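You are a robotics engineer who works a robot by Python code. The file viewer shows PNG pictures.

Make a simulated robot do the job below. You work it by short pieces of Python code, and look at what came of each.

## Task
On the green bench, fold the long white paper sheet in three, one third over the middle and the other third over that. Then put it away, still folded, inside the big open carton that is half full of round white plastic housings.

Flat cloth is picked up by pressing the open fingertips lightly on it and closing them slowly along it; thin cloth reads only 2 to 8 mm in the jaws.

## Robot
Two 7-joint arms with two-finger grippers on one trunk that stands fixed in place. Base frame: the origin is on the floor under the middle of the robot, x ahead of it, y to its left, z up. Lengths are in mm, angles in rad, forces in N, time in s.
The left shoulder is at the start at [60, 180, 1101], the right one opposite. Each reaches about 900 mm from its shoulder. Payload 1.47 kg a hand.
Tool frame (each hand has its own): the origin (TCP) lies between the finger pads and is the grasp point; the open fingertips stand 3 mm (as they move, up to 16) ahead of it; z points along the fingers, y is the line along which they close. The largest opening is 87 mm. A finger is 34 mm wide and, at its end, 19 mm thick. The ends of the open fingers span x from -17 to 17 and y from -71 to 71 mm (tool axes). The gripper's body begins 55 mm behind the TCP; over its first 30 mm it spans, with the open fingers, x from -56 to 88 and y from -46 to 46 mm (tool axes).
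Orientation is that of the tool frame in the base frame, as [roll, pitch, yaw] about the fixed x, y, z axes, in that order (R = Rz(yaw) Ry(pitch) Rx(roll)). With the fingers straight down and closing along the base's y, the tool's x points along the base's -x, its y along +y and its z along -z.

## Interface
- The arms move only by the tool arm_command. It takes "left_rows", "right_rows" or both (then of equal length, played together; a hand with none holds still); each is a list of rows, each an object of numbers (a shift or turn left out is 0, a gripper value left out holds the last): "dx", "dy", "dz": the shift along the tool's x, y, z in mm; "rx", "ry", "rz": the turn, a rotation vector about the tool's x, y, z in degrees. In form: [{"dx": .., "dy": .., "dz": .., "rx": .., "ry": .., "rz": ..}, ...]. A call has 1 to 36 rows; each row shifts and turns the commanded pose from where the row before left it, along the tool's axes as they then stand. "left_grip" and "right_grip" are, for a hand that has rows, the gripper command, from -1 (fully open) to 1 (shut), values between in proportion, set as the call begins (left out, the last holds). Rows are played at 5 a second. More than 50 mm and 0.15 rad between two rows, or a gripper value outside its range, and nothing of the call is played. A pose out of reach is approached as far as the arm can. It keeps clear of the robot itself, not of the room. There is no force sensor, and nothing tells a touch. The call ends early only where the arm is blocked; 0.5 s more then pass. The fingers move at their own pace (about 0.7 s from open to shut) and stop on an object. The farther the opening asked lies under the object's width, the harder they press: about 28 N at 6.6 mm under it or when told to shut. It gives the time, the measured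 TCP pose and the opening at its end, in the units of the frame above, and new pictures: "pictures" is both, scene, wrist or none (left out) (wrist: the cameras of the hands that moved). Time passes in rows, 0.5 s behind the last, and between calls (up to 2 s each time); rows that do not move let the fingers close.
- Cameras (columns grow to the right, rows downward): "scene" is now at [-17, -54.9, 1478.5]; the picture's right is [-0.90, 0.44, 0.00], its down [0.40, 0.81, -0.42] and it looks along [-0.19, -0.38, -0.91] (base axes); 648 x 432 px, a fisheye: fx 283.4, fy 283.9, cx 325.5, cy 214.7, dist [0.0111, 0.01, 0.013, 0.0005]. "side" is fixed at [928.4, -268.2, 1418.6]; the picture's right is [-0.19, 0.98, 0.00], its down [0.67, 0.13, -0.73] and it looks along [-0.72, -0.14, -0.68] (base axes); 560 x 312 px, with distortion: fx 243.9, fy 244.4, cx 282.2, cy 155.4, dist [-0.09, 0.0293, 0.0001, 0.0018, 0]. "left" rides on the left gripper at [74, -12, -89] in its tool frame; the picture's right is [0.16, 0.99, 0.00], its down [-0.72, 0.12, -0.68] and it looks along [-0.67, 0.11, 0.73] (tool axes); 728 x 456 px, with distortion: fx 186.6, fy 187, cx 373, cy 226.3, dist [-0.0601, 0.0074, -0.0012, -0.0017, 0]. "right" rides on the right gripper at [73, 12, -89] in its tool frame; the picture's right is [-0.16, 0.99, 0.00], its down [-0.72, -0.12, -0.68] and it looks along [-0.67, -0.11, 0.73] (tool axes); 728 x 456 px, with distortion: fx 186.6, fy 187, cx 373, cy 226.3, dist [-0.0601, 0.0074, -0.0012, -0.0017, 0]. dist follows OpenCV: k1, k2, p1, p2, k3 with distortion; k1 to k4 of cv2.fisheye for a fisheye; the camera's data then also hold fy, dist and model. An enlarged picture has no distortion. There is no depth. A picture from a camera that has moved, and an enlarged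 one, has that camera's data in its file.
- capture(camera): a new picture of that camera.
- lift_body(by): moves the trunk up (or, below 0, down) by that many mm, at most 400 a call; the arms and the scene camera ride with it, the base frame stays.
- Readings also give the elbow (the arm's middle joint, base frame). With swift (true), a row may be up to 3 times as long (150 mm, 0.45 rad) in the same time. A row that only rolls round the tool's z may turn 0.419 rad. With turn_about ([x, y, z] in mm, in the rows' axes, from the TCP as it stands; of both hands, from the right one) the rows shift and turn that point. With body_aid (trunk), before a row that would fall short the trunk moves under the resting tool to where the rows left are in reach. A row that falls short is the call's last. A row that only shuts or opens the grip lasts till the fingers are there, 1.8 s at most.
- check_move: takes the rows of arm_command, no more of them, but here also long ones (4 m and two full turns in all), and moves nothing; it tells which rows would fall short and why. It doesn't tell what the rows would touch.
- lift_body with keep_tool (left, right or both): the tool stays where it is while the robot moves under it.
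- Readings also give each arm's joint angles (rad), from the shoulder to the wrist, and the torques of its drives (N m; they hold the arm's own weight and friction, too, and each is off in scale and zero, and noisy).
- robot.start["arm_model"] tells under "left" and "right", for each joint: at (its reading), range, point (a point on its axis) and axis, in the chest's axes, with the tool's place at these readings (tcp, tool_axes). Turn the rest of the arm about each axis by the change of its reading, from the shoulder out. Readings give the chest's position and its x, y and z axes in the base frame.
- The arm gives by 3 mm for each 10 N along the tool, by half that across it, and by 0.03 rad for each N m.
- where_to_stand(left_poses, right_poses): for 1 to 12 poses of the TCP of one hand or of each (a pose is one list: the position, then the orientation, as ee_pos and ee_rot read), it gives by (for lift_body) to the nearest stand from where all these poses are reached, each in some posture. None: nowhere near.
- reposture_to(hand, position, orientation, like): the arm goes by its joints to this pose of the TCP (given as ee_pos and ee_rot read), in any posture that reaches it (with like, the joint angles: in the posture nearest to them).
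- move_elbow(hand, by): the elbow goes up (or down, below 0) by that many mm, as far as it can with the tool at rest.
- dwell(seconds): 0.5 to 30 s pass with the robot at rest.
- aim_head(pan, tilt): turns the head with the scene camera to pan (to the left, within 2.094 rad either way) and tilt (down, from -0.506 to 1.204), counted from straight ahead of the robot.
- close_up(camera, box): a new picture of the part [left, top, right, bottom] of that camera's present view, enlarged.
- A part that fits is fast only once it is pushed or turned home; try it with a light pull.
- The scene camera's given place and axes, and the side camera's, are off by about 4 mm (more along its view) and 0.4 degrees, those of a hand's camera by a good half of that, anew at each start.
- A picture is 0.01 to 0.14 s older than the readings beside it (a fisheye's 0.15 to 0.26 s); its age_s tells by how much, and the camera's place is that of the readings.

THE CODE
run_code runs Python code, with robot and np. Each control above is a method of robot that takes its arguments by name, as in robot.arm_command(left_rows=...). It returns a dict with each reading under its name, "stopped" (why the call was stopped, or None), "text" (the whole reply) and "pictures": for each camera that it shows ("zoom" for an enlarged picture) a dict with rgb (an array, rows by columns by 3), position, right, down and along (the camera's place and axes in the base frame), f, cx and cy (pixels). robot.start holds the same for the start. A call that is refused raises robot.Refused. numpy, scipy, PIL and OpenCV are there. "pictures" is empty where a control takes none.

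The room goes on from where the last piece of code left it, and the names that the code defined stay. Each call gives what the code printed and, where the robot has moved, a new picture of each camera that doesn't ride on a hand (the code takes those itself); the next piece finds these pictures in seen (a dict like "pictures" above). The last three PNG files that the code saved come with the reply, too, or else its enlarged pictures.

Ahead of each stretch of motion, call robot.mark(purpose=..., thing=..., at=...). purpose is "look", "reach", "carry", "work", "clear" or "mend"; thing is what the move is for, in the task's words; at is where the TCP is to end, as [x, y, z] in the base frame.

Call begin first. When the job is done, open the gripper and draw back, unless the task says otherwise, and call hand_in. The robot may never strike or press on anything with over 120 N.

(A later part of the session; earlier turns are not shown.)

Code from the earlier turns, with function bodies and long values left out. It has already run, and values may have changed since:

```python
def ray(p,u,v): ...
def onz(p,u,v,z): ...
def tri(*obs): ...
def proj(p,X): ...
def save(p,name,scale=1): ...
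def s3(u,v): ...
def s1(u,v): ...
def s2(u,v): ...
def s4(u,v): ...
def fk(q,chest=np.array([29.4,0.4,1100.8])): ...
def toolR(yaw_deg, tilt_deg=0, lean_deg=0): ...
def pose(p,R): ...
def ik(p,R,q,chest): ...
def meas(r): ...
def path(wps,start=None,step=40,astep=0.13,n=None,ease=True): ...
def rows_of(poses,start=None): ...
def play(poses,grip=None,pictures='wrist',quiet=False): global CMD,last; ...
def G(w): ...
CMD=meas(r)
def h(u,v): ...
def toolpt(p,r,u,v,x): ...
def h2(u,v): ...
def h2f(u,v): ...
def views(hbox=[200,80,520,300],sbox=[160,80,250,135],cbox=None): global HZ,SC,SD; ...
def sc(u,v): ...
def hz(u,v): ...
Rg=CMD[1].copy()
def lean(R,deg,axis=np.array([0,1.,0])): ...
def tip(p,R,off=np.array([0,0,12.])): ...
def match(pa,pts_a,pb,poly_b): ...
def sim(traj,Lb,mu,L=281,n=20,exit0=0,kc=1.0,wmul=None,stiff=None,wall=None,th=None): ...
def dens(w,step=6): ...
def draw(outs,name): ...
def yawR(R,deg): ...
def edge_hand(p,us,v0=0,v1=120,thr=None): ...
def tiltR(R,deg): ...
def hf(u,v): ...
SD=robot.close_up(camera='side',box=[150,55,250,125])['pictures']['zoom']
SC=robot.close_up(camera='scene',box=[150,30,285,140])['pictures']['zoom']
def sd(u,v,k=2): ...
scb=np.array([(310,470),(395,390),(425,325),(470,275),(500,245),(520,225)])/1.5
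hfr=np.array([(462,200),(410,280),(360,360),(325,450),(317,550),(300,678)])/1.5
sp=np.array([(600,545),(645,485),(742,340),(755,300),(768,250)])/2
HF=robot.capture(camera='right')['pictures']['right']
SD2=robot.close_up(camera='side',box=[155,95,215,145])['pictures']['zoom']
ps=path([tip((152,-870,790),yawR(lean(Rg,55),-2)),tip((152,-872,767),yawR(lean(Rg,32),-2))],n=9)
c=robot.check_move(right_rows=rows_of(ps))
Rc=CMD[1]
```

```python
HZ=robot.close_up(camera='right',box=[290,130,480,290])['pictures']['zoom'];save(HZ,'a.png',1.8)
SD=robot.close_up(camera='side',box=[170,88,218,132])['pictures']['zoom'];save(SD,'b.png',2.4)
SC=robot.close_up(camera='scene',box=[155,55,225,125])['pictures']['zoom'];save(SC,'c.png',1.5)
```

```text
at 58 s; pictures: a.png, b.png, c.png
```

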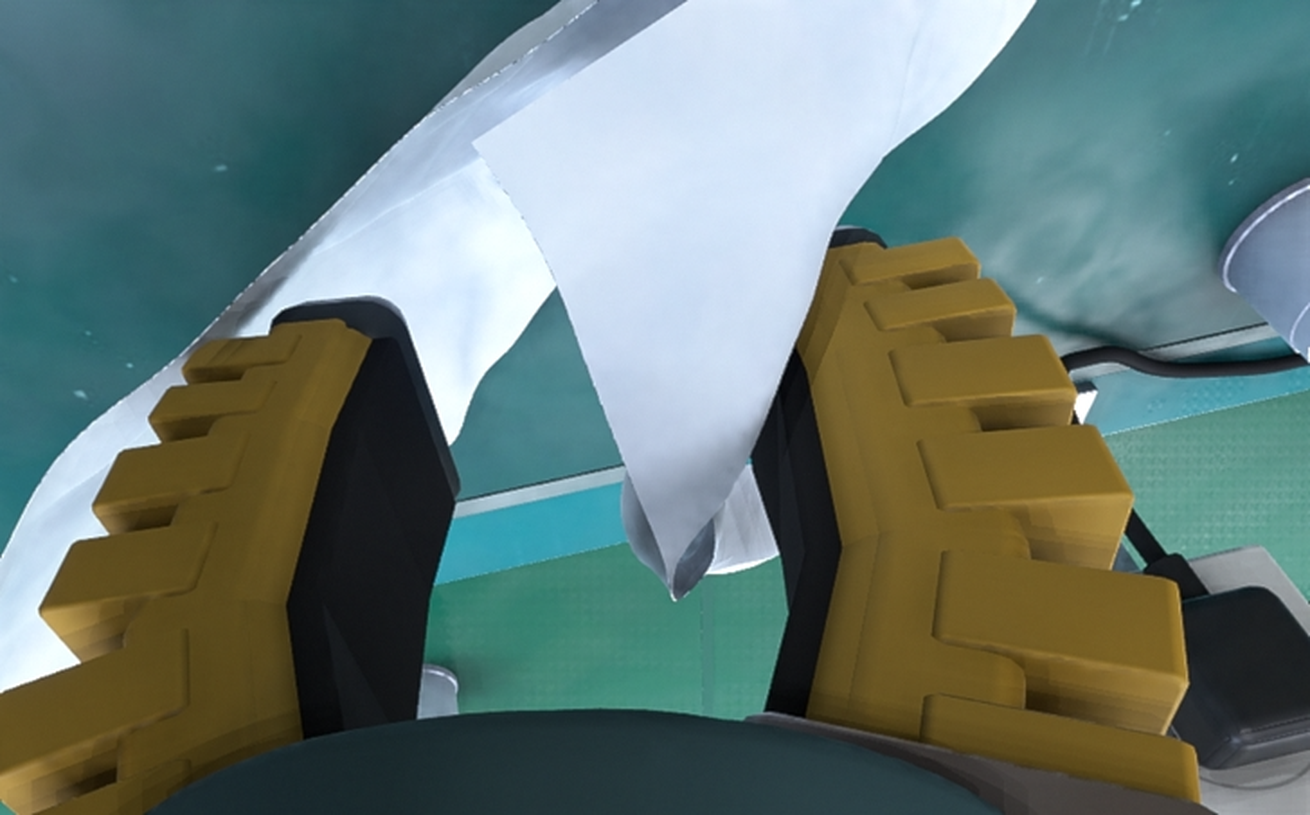

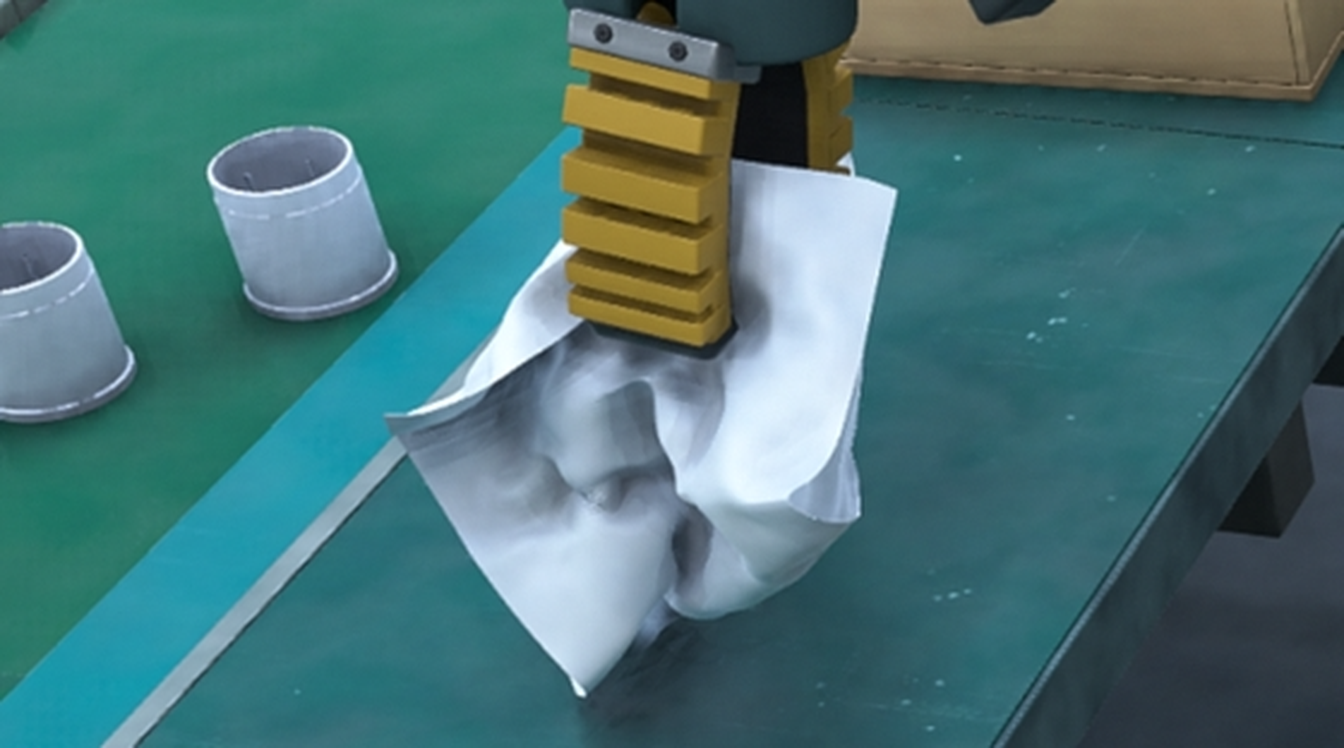

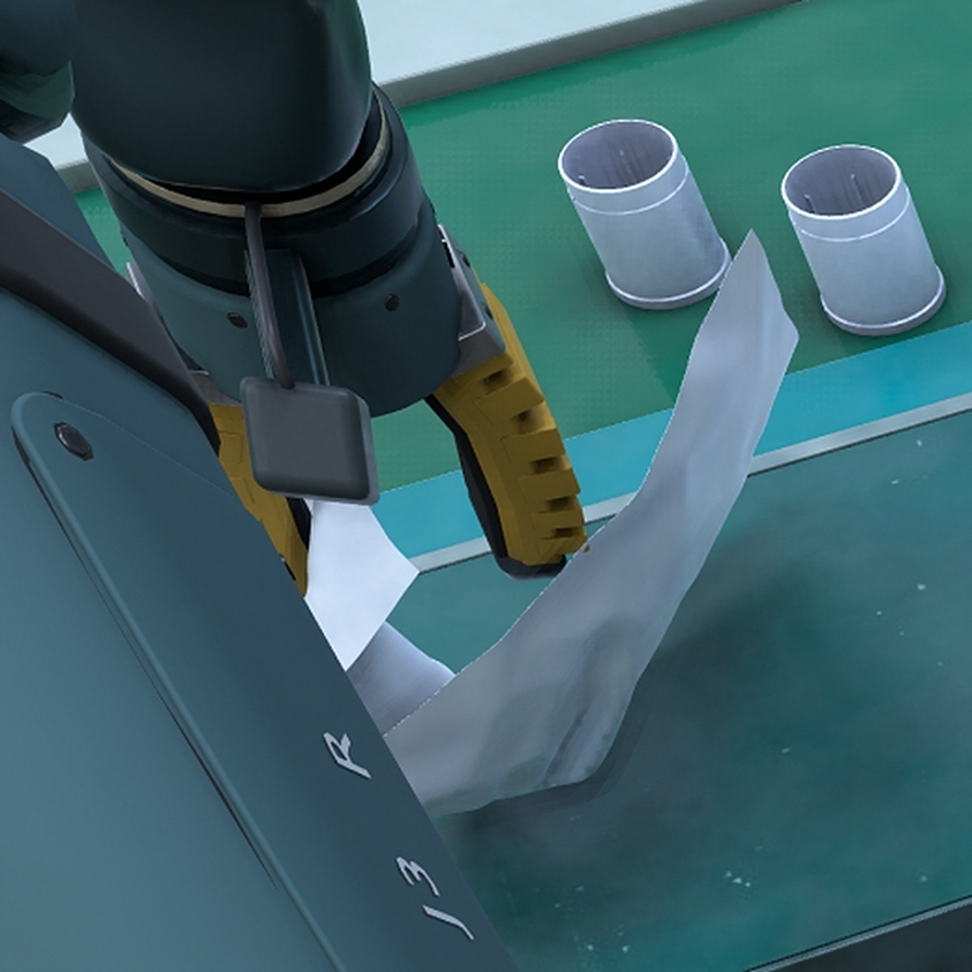

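```python
H3=robot.close_up(camera='right',box=[100,0,640,340])['pictures']['zoom']
def h3(u,v): return (H3,u/1.5,v/1.5)
def sd(u,v,k=2.4): return (SD,u/k,v/k)
def hz(u,v,k=1.8): return (HZ,u/k,v/k)
print('NF',tri(hz(473,141),sd(896,189)),tri(hz(473,141),sc(418,573)))
print('FF',tri(h3(272,607),sc(752,230)))
print('fold front',tri(h3(707,157),sd(860,516)),tri(h3(766,200),sd(790,497)))
print('back fold',onz(*sd(583,695),753).round())
hfr=np.array([(707,157),(640,205),(560,258),(500,305),(450,352),(410,395),(360,440),(325,495),(300,560),(272,607)])/1.5
scf=np.array([(385,738),(455,677),(505,635),(570,565),(640,490),(680,385),(715,295),(752,230)])/1.5
for a,o in zip(scf,match(SC,scf,H3,hfr)): print('front',a*1.5,o)
for uv in [(430,815),(590,780),(640,690),(700,570),(750,470),(798,335)]: print('lower outline',onz(*sc(*uv),755).round(),onz(*sc(*uv),800).round())
P,R=meas(last)
for y in (-35,-22,22,35): print(y,(P+R@np.array([17,y,8])).round())
print(last['right_joint torques'])
```

```text
NF (array([  88.1, -759.2,  900.3]), [1.5, 1.5]) (array([  88. , -751.2,  917.1]), [0.4, 0.4])
FF (array([ -29.6, -861.6,  907. ]), [3.9, 3.9])
fold front (array([ 155. , -752.3,  845.5]), [2.0, 2.0]) (array([ 168.3, -761.5,  859. ]), [1.9, 1.9])
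back fold [ 128. -866.  753.]
front [385. 738.] (array([ 120.2, -756.7,  871.8]), [0.0, 0.0])
front [455. 677.] (array([  96.3, -764.5,  877.2]), [0.1, 0.1])
front [505. 635.] (array([  79.7, -773.3,  878.4]), [0.0, 0.0])
front [570. 565.] (array([  56. , -787.2,  882.6]), [0.1, 0.1])
front [640. 490.] (array([  30. , -803.4,  886.6]), [0.1, 0.1])
front [680. 385.] (array([   7.6, -823.4,  899.1]), [0.0, 0.0])
front [715. 295.] (array([ -11.7, -839.6,  910.3]), [0.0, 0.0])
front [752. 230.] (array([ -29.6, -861.6,  907. ]), [3.9, 3.9])
lower outline [ 145. -875.  755.] [ 134. -816.  800.]
lower outline [  93. -867.  755.] [  85. -809.  800.]
lower outline [  67. -902.  755.] [  61. -841.  800.]
lower outline [  34. -952.  755.] [  30. -887.  800.]
lower outline [   4. -996.  755.] [   2. -928.  800.]
lower outline [  -32. -1062.   755.] [ -31. -989.  800.]
-35 [  60. -802.  867.]
-22 [  73. -801.  869.]
22 [ 116. -799.  877.]
35 [ 129. -798.  879.]
[-0.13, -23.07, -1.84, -7.8, 0.18, -0.08, -0.01]
at 58 s; pictures: 131_zoom.png
```

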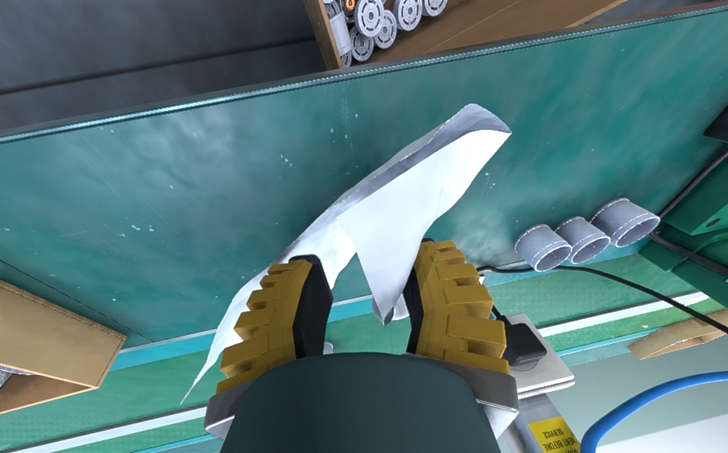

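```python
robot.mark(purpose='mend',thing='paper sheet: lay it flat again and free the finger',at=[85,-845,800])
ps=path([((95,-806,845),toolR(3,12,12)),((92,-825,812),toolR(0,15,14)),((88,-848,796),toolR(-3,16,15))],n=9)
r=play(ps)
views(hbox=[100,0,640,340],sbox=[145,90,235,150],cbox=[130,60,280,160])
```

```text
t 60.5 pos [  85.9 -848.7  796.3] err [-2.1 -0.7  0.3] roterr [ 0.12 -0.17  0.37] w 41.4 stop None
   q [1.464, 0.689, -0.241, 1.234, 0.679, 0.688, -0.407] tau [0.07, -23.58, -0.99, -6.99, 0.28, -0.31, -0.03]
at 61 s; pictures: scene, side, a.png, b.png, c.png
```

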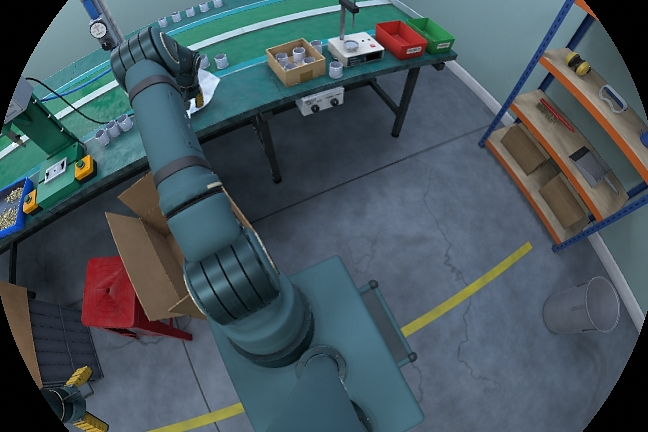

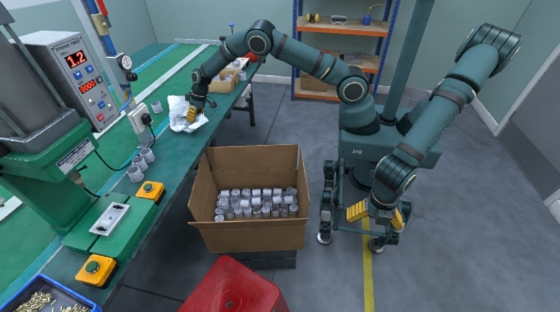

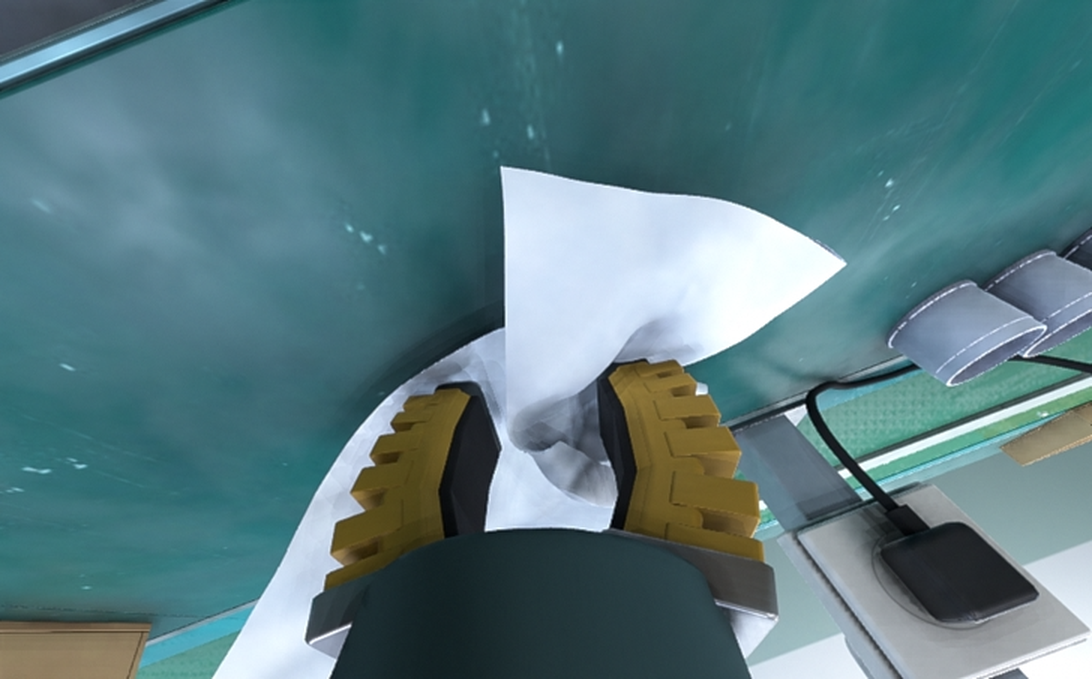

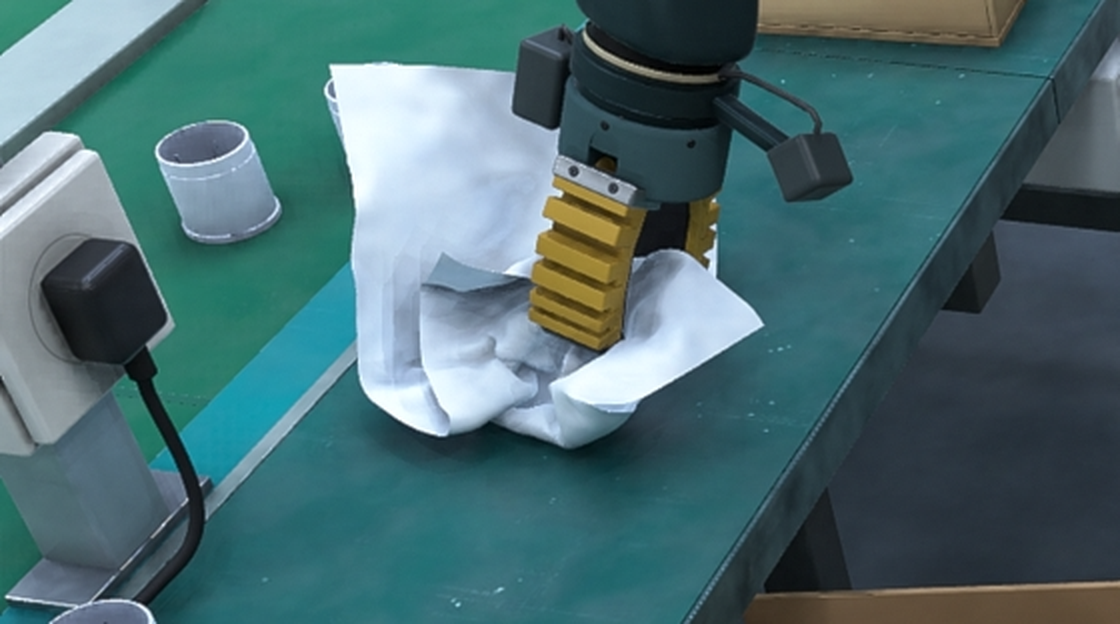

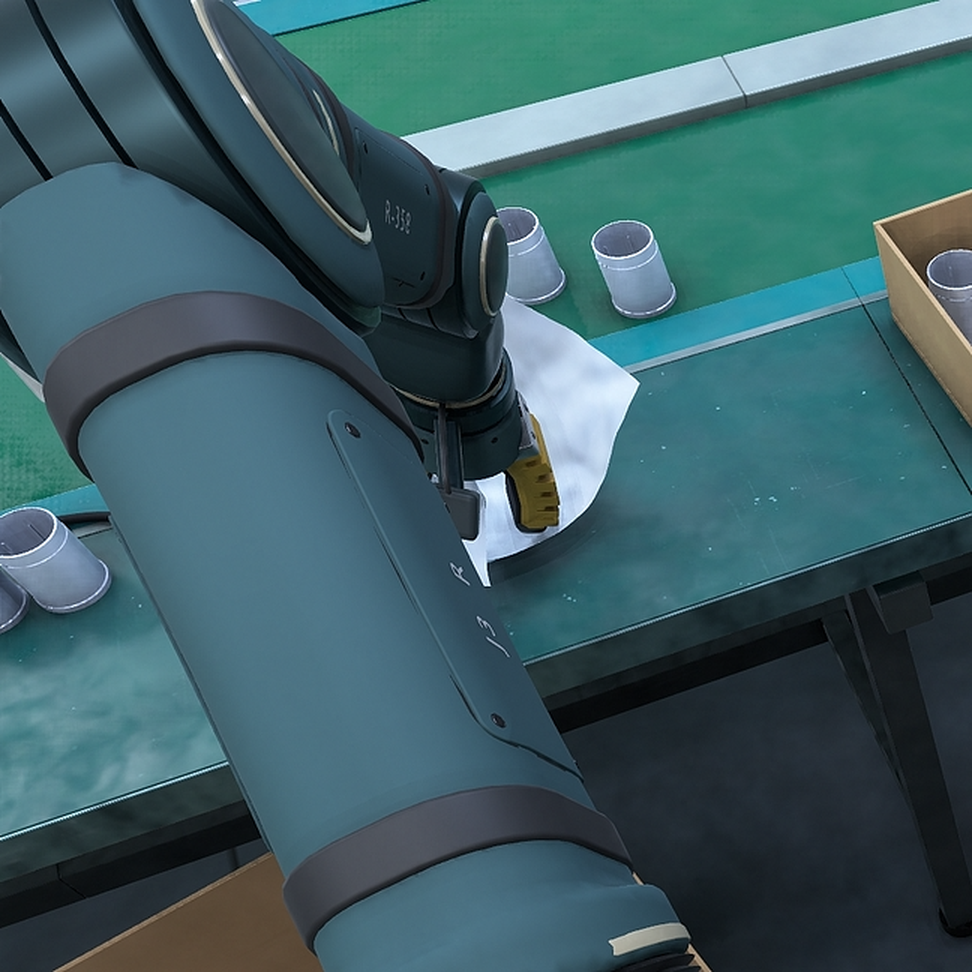

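```python
print('NF',tri(hz(501,166,1.5),sd(764,324,2)),'front fold',tri(hz(846,264,1.5),sd(632,410,2)),tri(hz(846,264,1.5),sd(553,385,2)))
H4=robot.close_up(camera='right',box=[340,140,470,260])['pictures']['zoom'];save(H4,'a.png',1.8)
SD4=robot.close_up(camera='side',box=[170,100,215,138])['pictures']['zoom'];save(SD4,'b.png',2.4)
HF=robot.capture(camera='right')['pictures']['right'];save(HF,'c.png',1.8)
```

```text
NF (array([  94.3, -773.4,  789.8]), [2.6, 2.6]) front fold (array([ 168.4, -805. ,  799.2]), [10.1, 10.1]) (array([ 176.8, -822.5,  803.4]), [5.0, 5.0])
at 61 s; pictures: a.png, b.png, c.png
```

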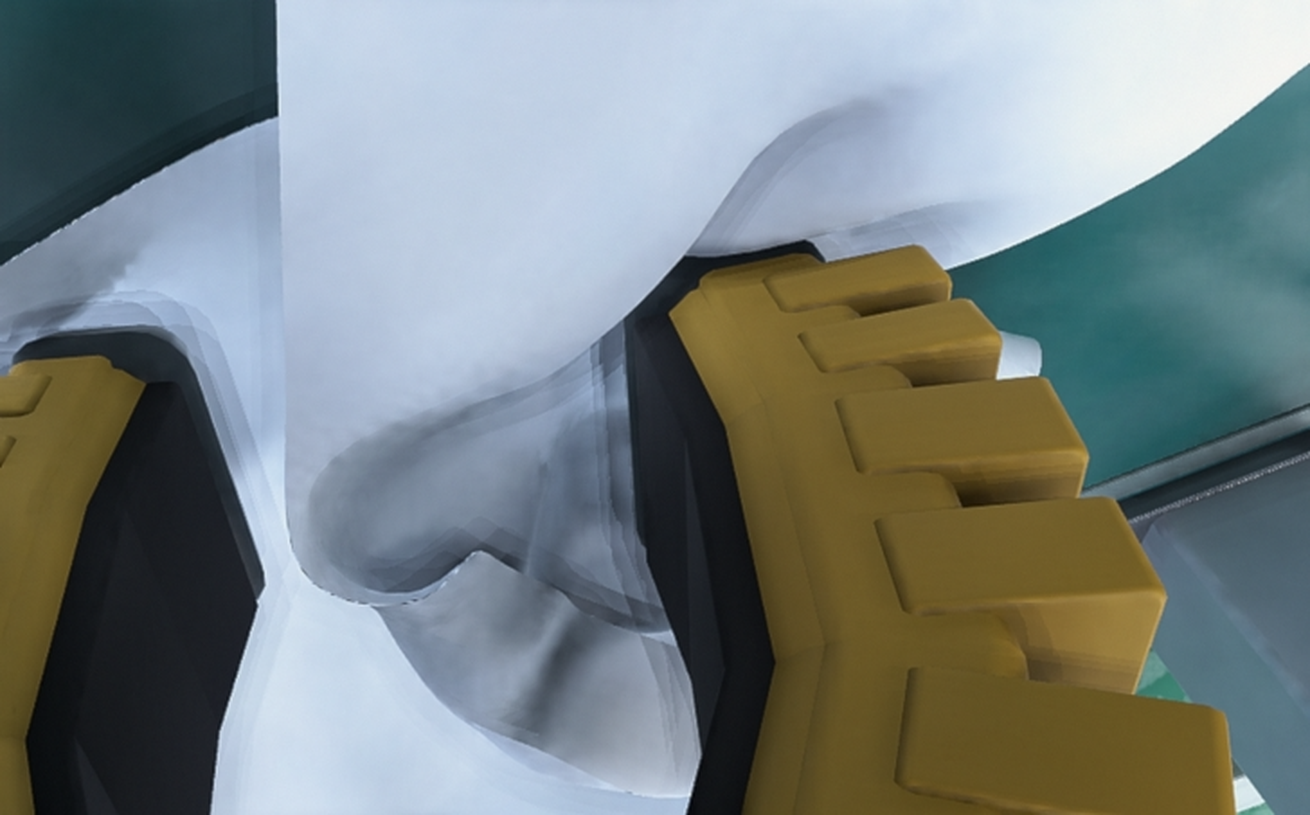

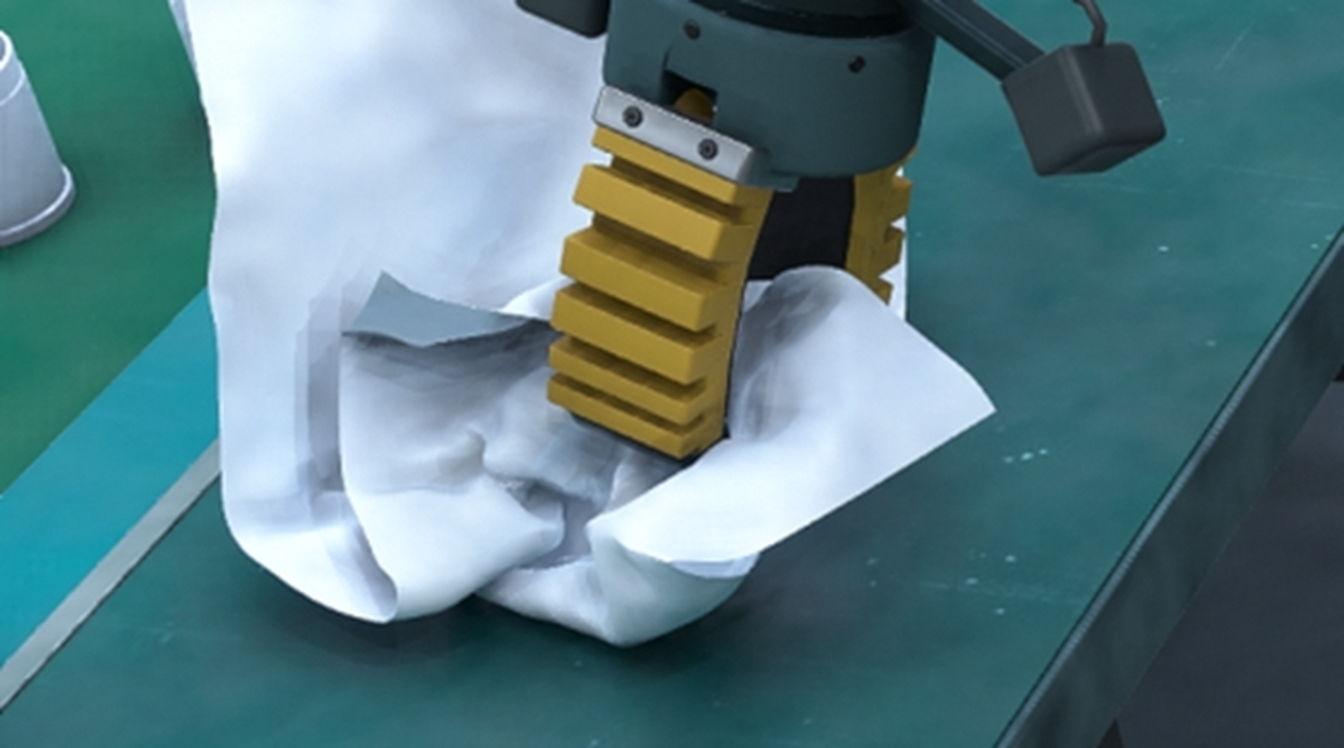

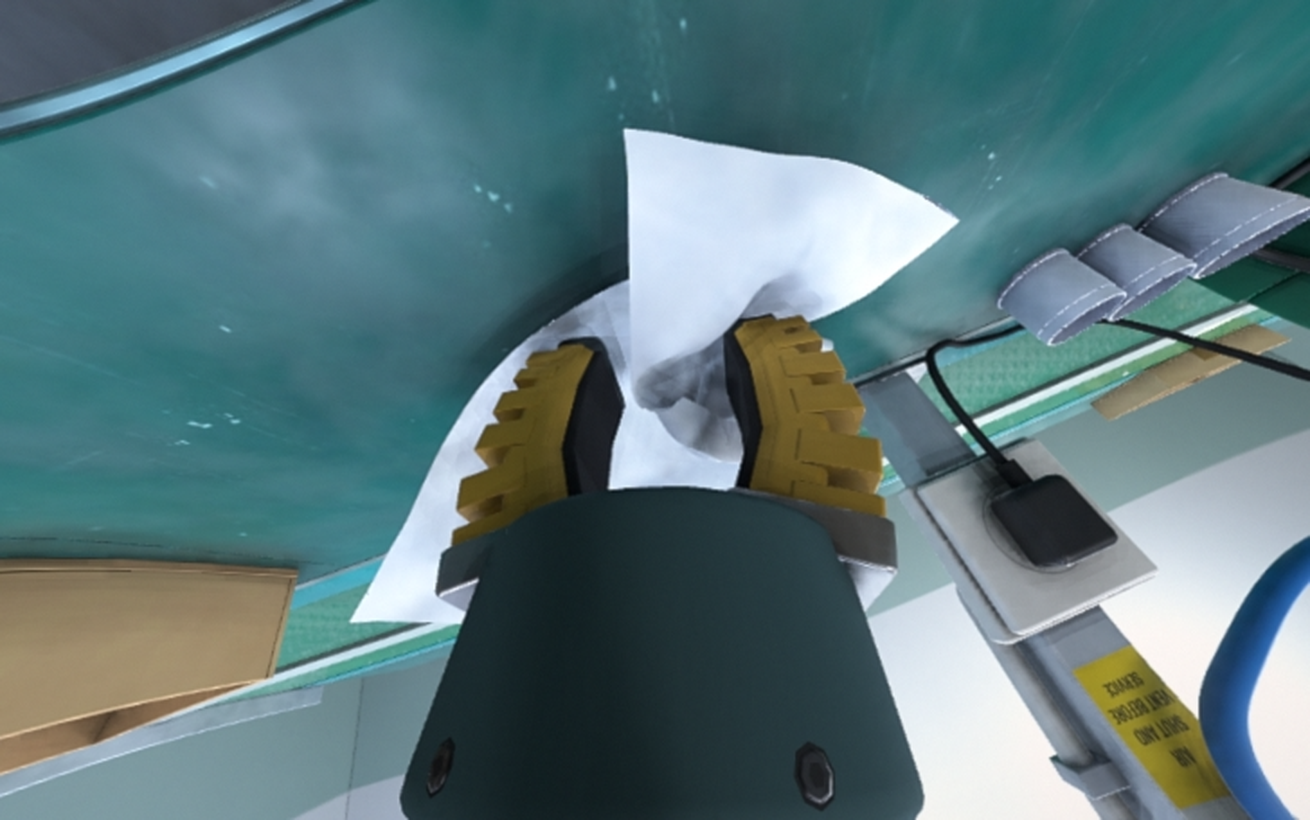

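```python
Rc=CMD[1];p=CMD[0].copy()
r=play([(p,Rc),(p,Rc),(p,Rc),(p+[0,3,10],Rc),(p+[0,8,28],Rc)],grip=-1)
views(hbox=[100,0,640,340],sbox=[145,90,235,150],cbox=[130,60,280,160])
```

```text
t 63.5 pos [  86.8 -839.8  820.3] err [-1.2  0.2 -3.7] roterr [0.17 0.22 0.09] w 86.9 stop None
   q [1.447, 0.625, -0.258, 1.281, 0.658, 0.702, -0.386] tau [0.15, -22.59, -1.75, -8.02, 0.19, -0.1, 0.07]
at 64 s; pictures: scene, side, a.png, b.png, c.png
```

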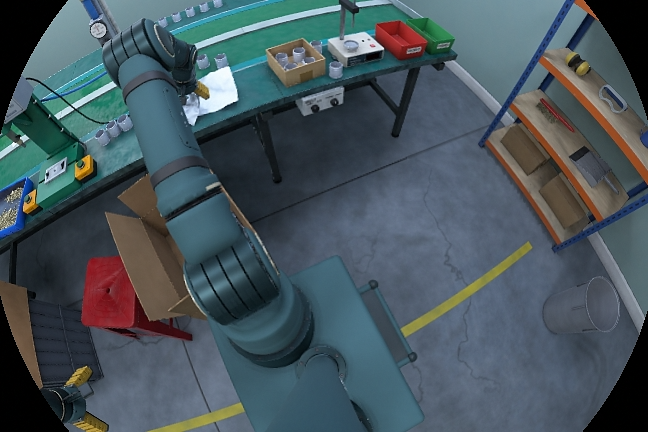

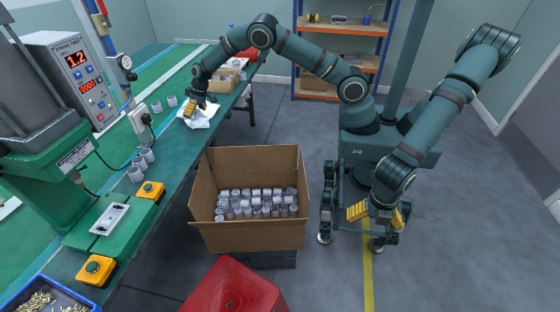

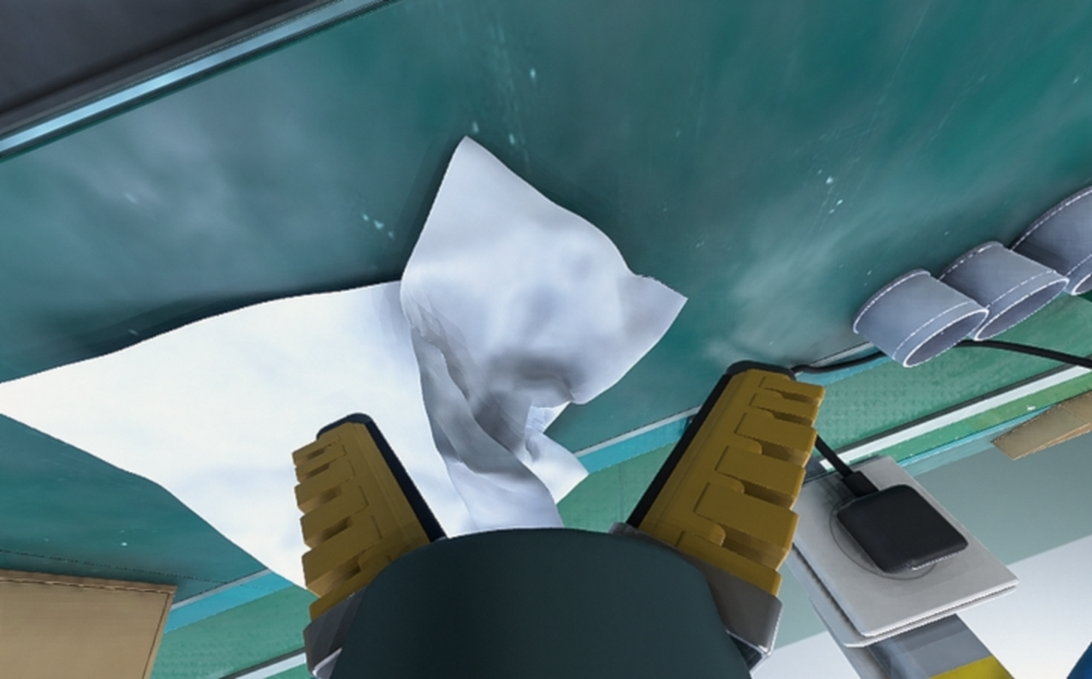

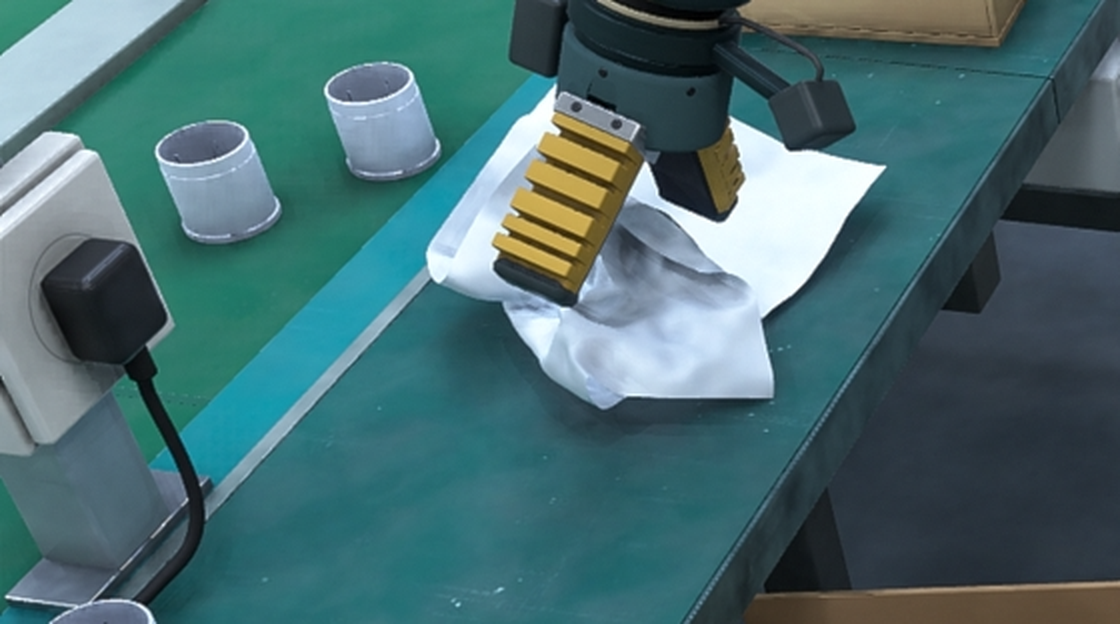

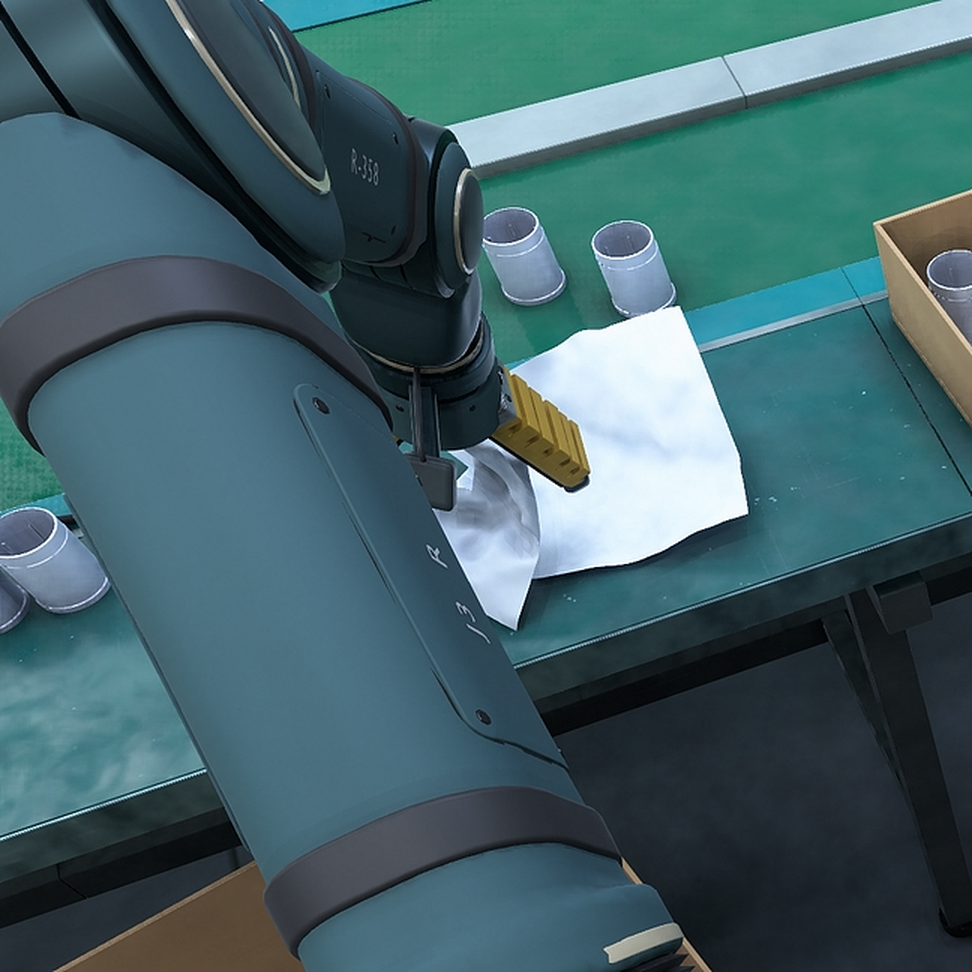

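```python
def sd(u,v,k=2): return (SD,u/k,v/k)
def hz(u,v,k=1.5): return (HZ,u/k,v/k)
print('NF',tri(hz(466,136),sd(773,397)))
print('front fold',tri(hz(687,298),sd(603,408)))
print('FF',tri(sd(886,166),sc(748,514)),'FB',onz(*sc(679,307),765).round())
for uv in [(398,281),(280,298),(180,330),(100,356),(0,383)]: print('base front',onz(*hz(*uv),757).round())
print('back fold',tri(hz(588,473),sd(432,278)))
print('notch',tri(hz(570,403),sd(540,362)),tri(hz(545,432),sd(503,302)))
HZ=robot.close_up(camera='right',box=[240,50,480,300])['pictures']['zoom'];save(HZ,'a.png',1.8)
SD=robot.close_up(camera='side',box=[172,95,224,135])['pictures']['zoom'];save(SD,'b.png',2.4)
```

```text
NF (array([  95.9, -776.8,  749.6]), [2.1, 2.1])
front fold (array([ 155.3, -827.2,  785.7]), [8.3, 8.3])
FF (array([ -64. , -780.6,  781.4]), [5.5, 5.5]) FB [  -87. -1032.   765.]
base front [  56. -807.  757.]
base front [  17. -798.  757.]
base front [ -18. -796.  757.]
base front [ -46. -794.  757.]
base front [ -78. -791.  757.]
back fold (array([ 102.5, -924.9,  800.2]), [0.3, 0.3])
notch (array([ 106.6, -884.5,  768.7]), [7.1, 7.1]) (array([  86.8, -904. ,  777.7]), [1.5, 1.5])
at 64 s; pictures: a.png, b.png
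```

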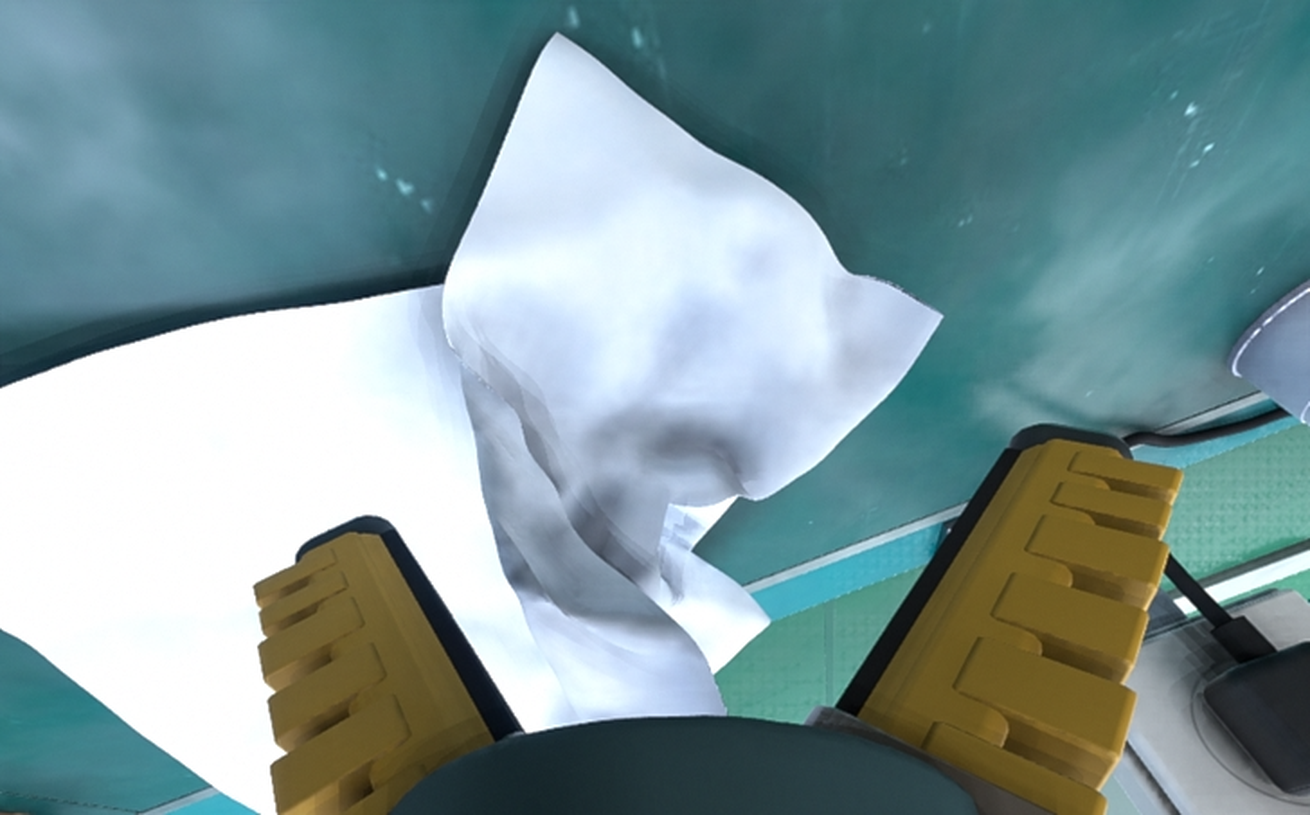

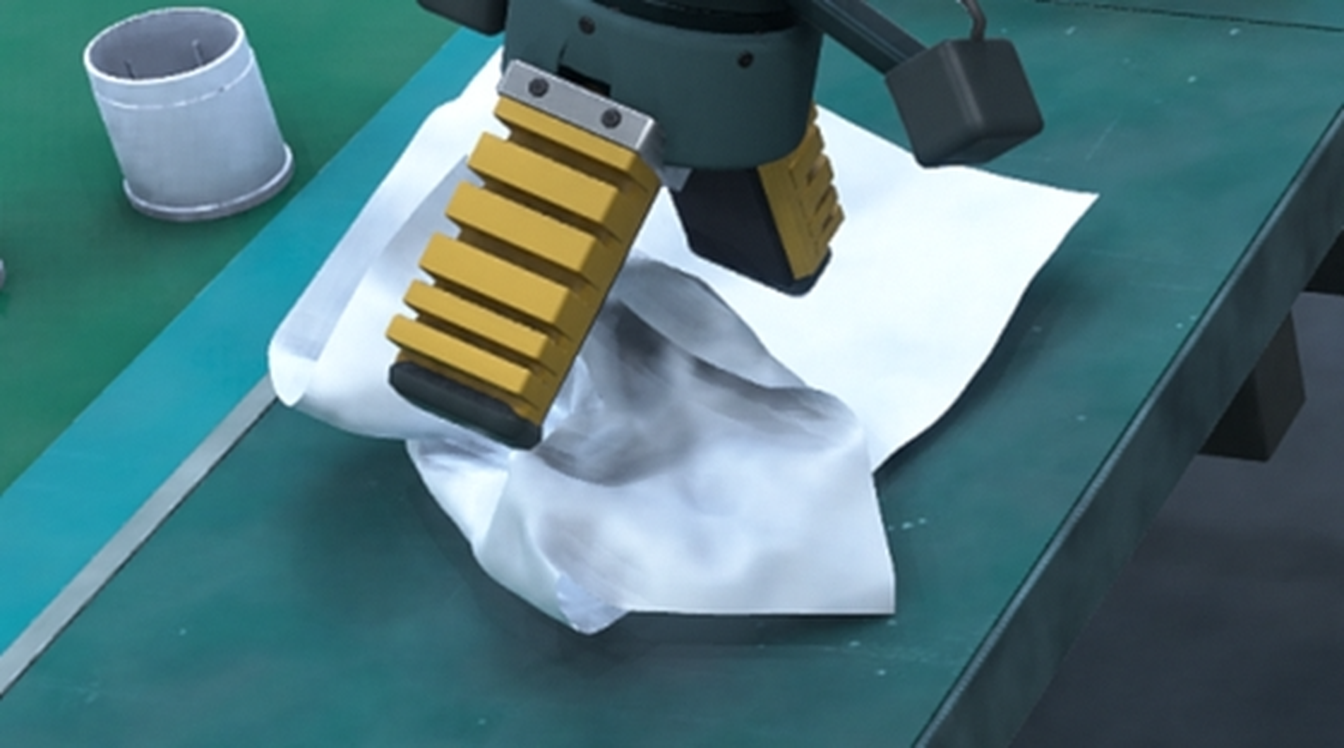

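```python
robot.mark(purpose='look',thing='first fold of the paper sheet',at=[-20,-815,895])
r=play(path([((60,-828,865),toolR(-2,14,12)),((-20,-815,895),toolR(0,12,12))],n=6))
views(hbox=[220,40,620,290],sbox=[172,95,224,135],cbox=[160,70,235,135])
save(SD,'b.png',2.4)
```

```text
t 65.1 pos [ -22.  -813.2  893.5] err [-2.   1.8 -1.5] roterr [-0.02 -0.15 -0.23] w 86.9 stop None
   q [1.604, 0.52, -0.305, 1.255, 0.611, 0.962, -0.522] tau [0.75, -22.11, -1.94, -8.19, 0.24, -0.06, 0.05]
at 65 s; pictures: scene, side, a.png, c.png, b.png
```

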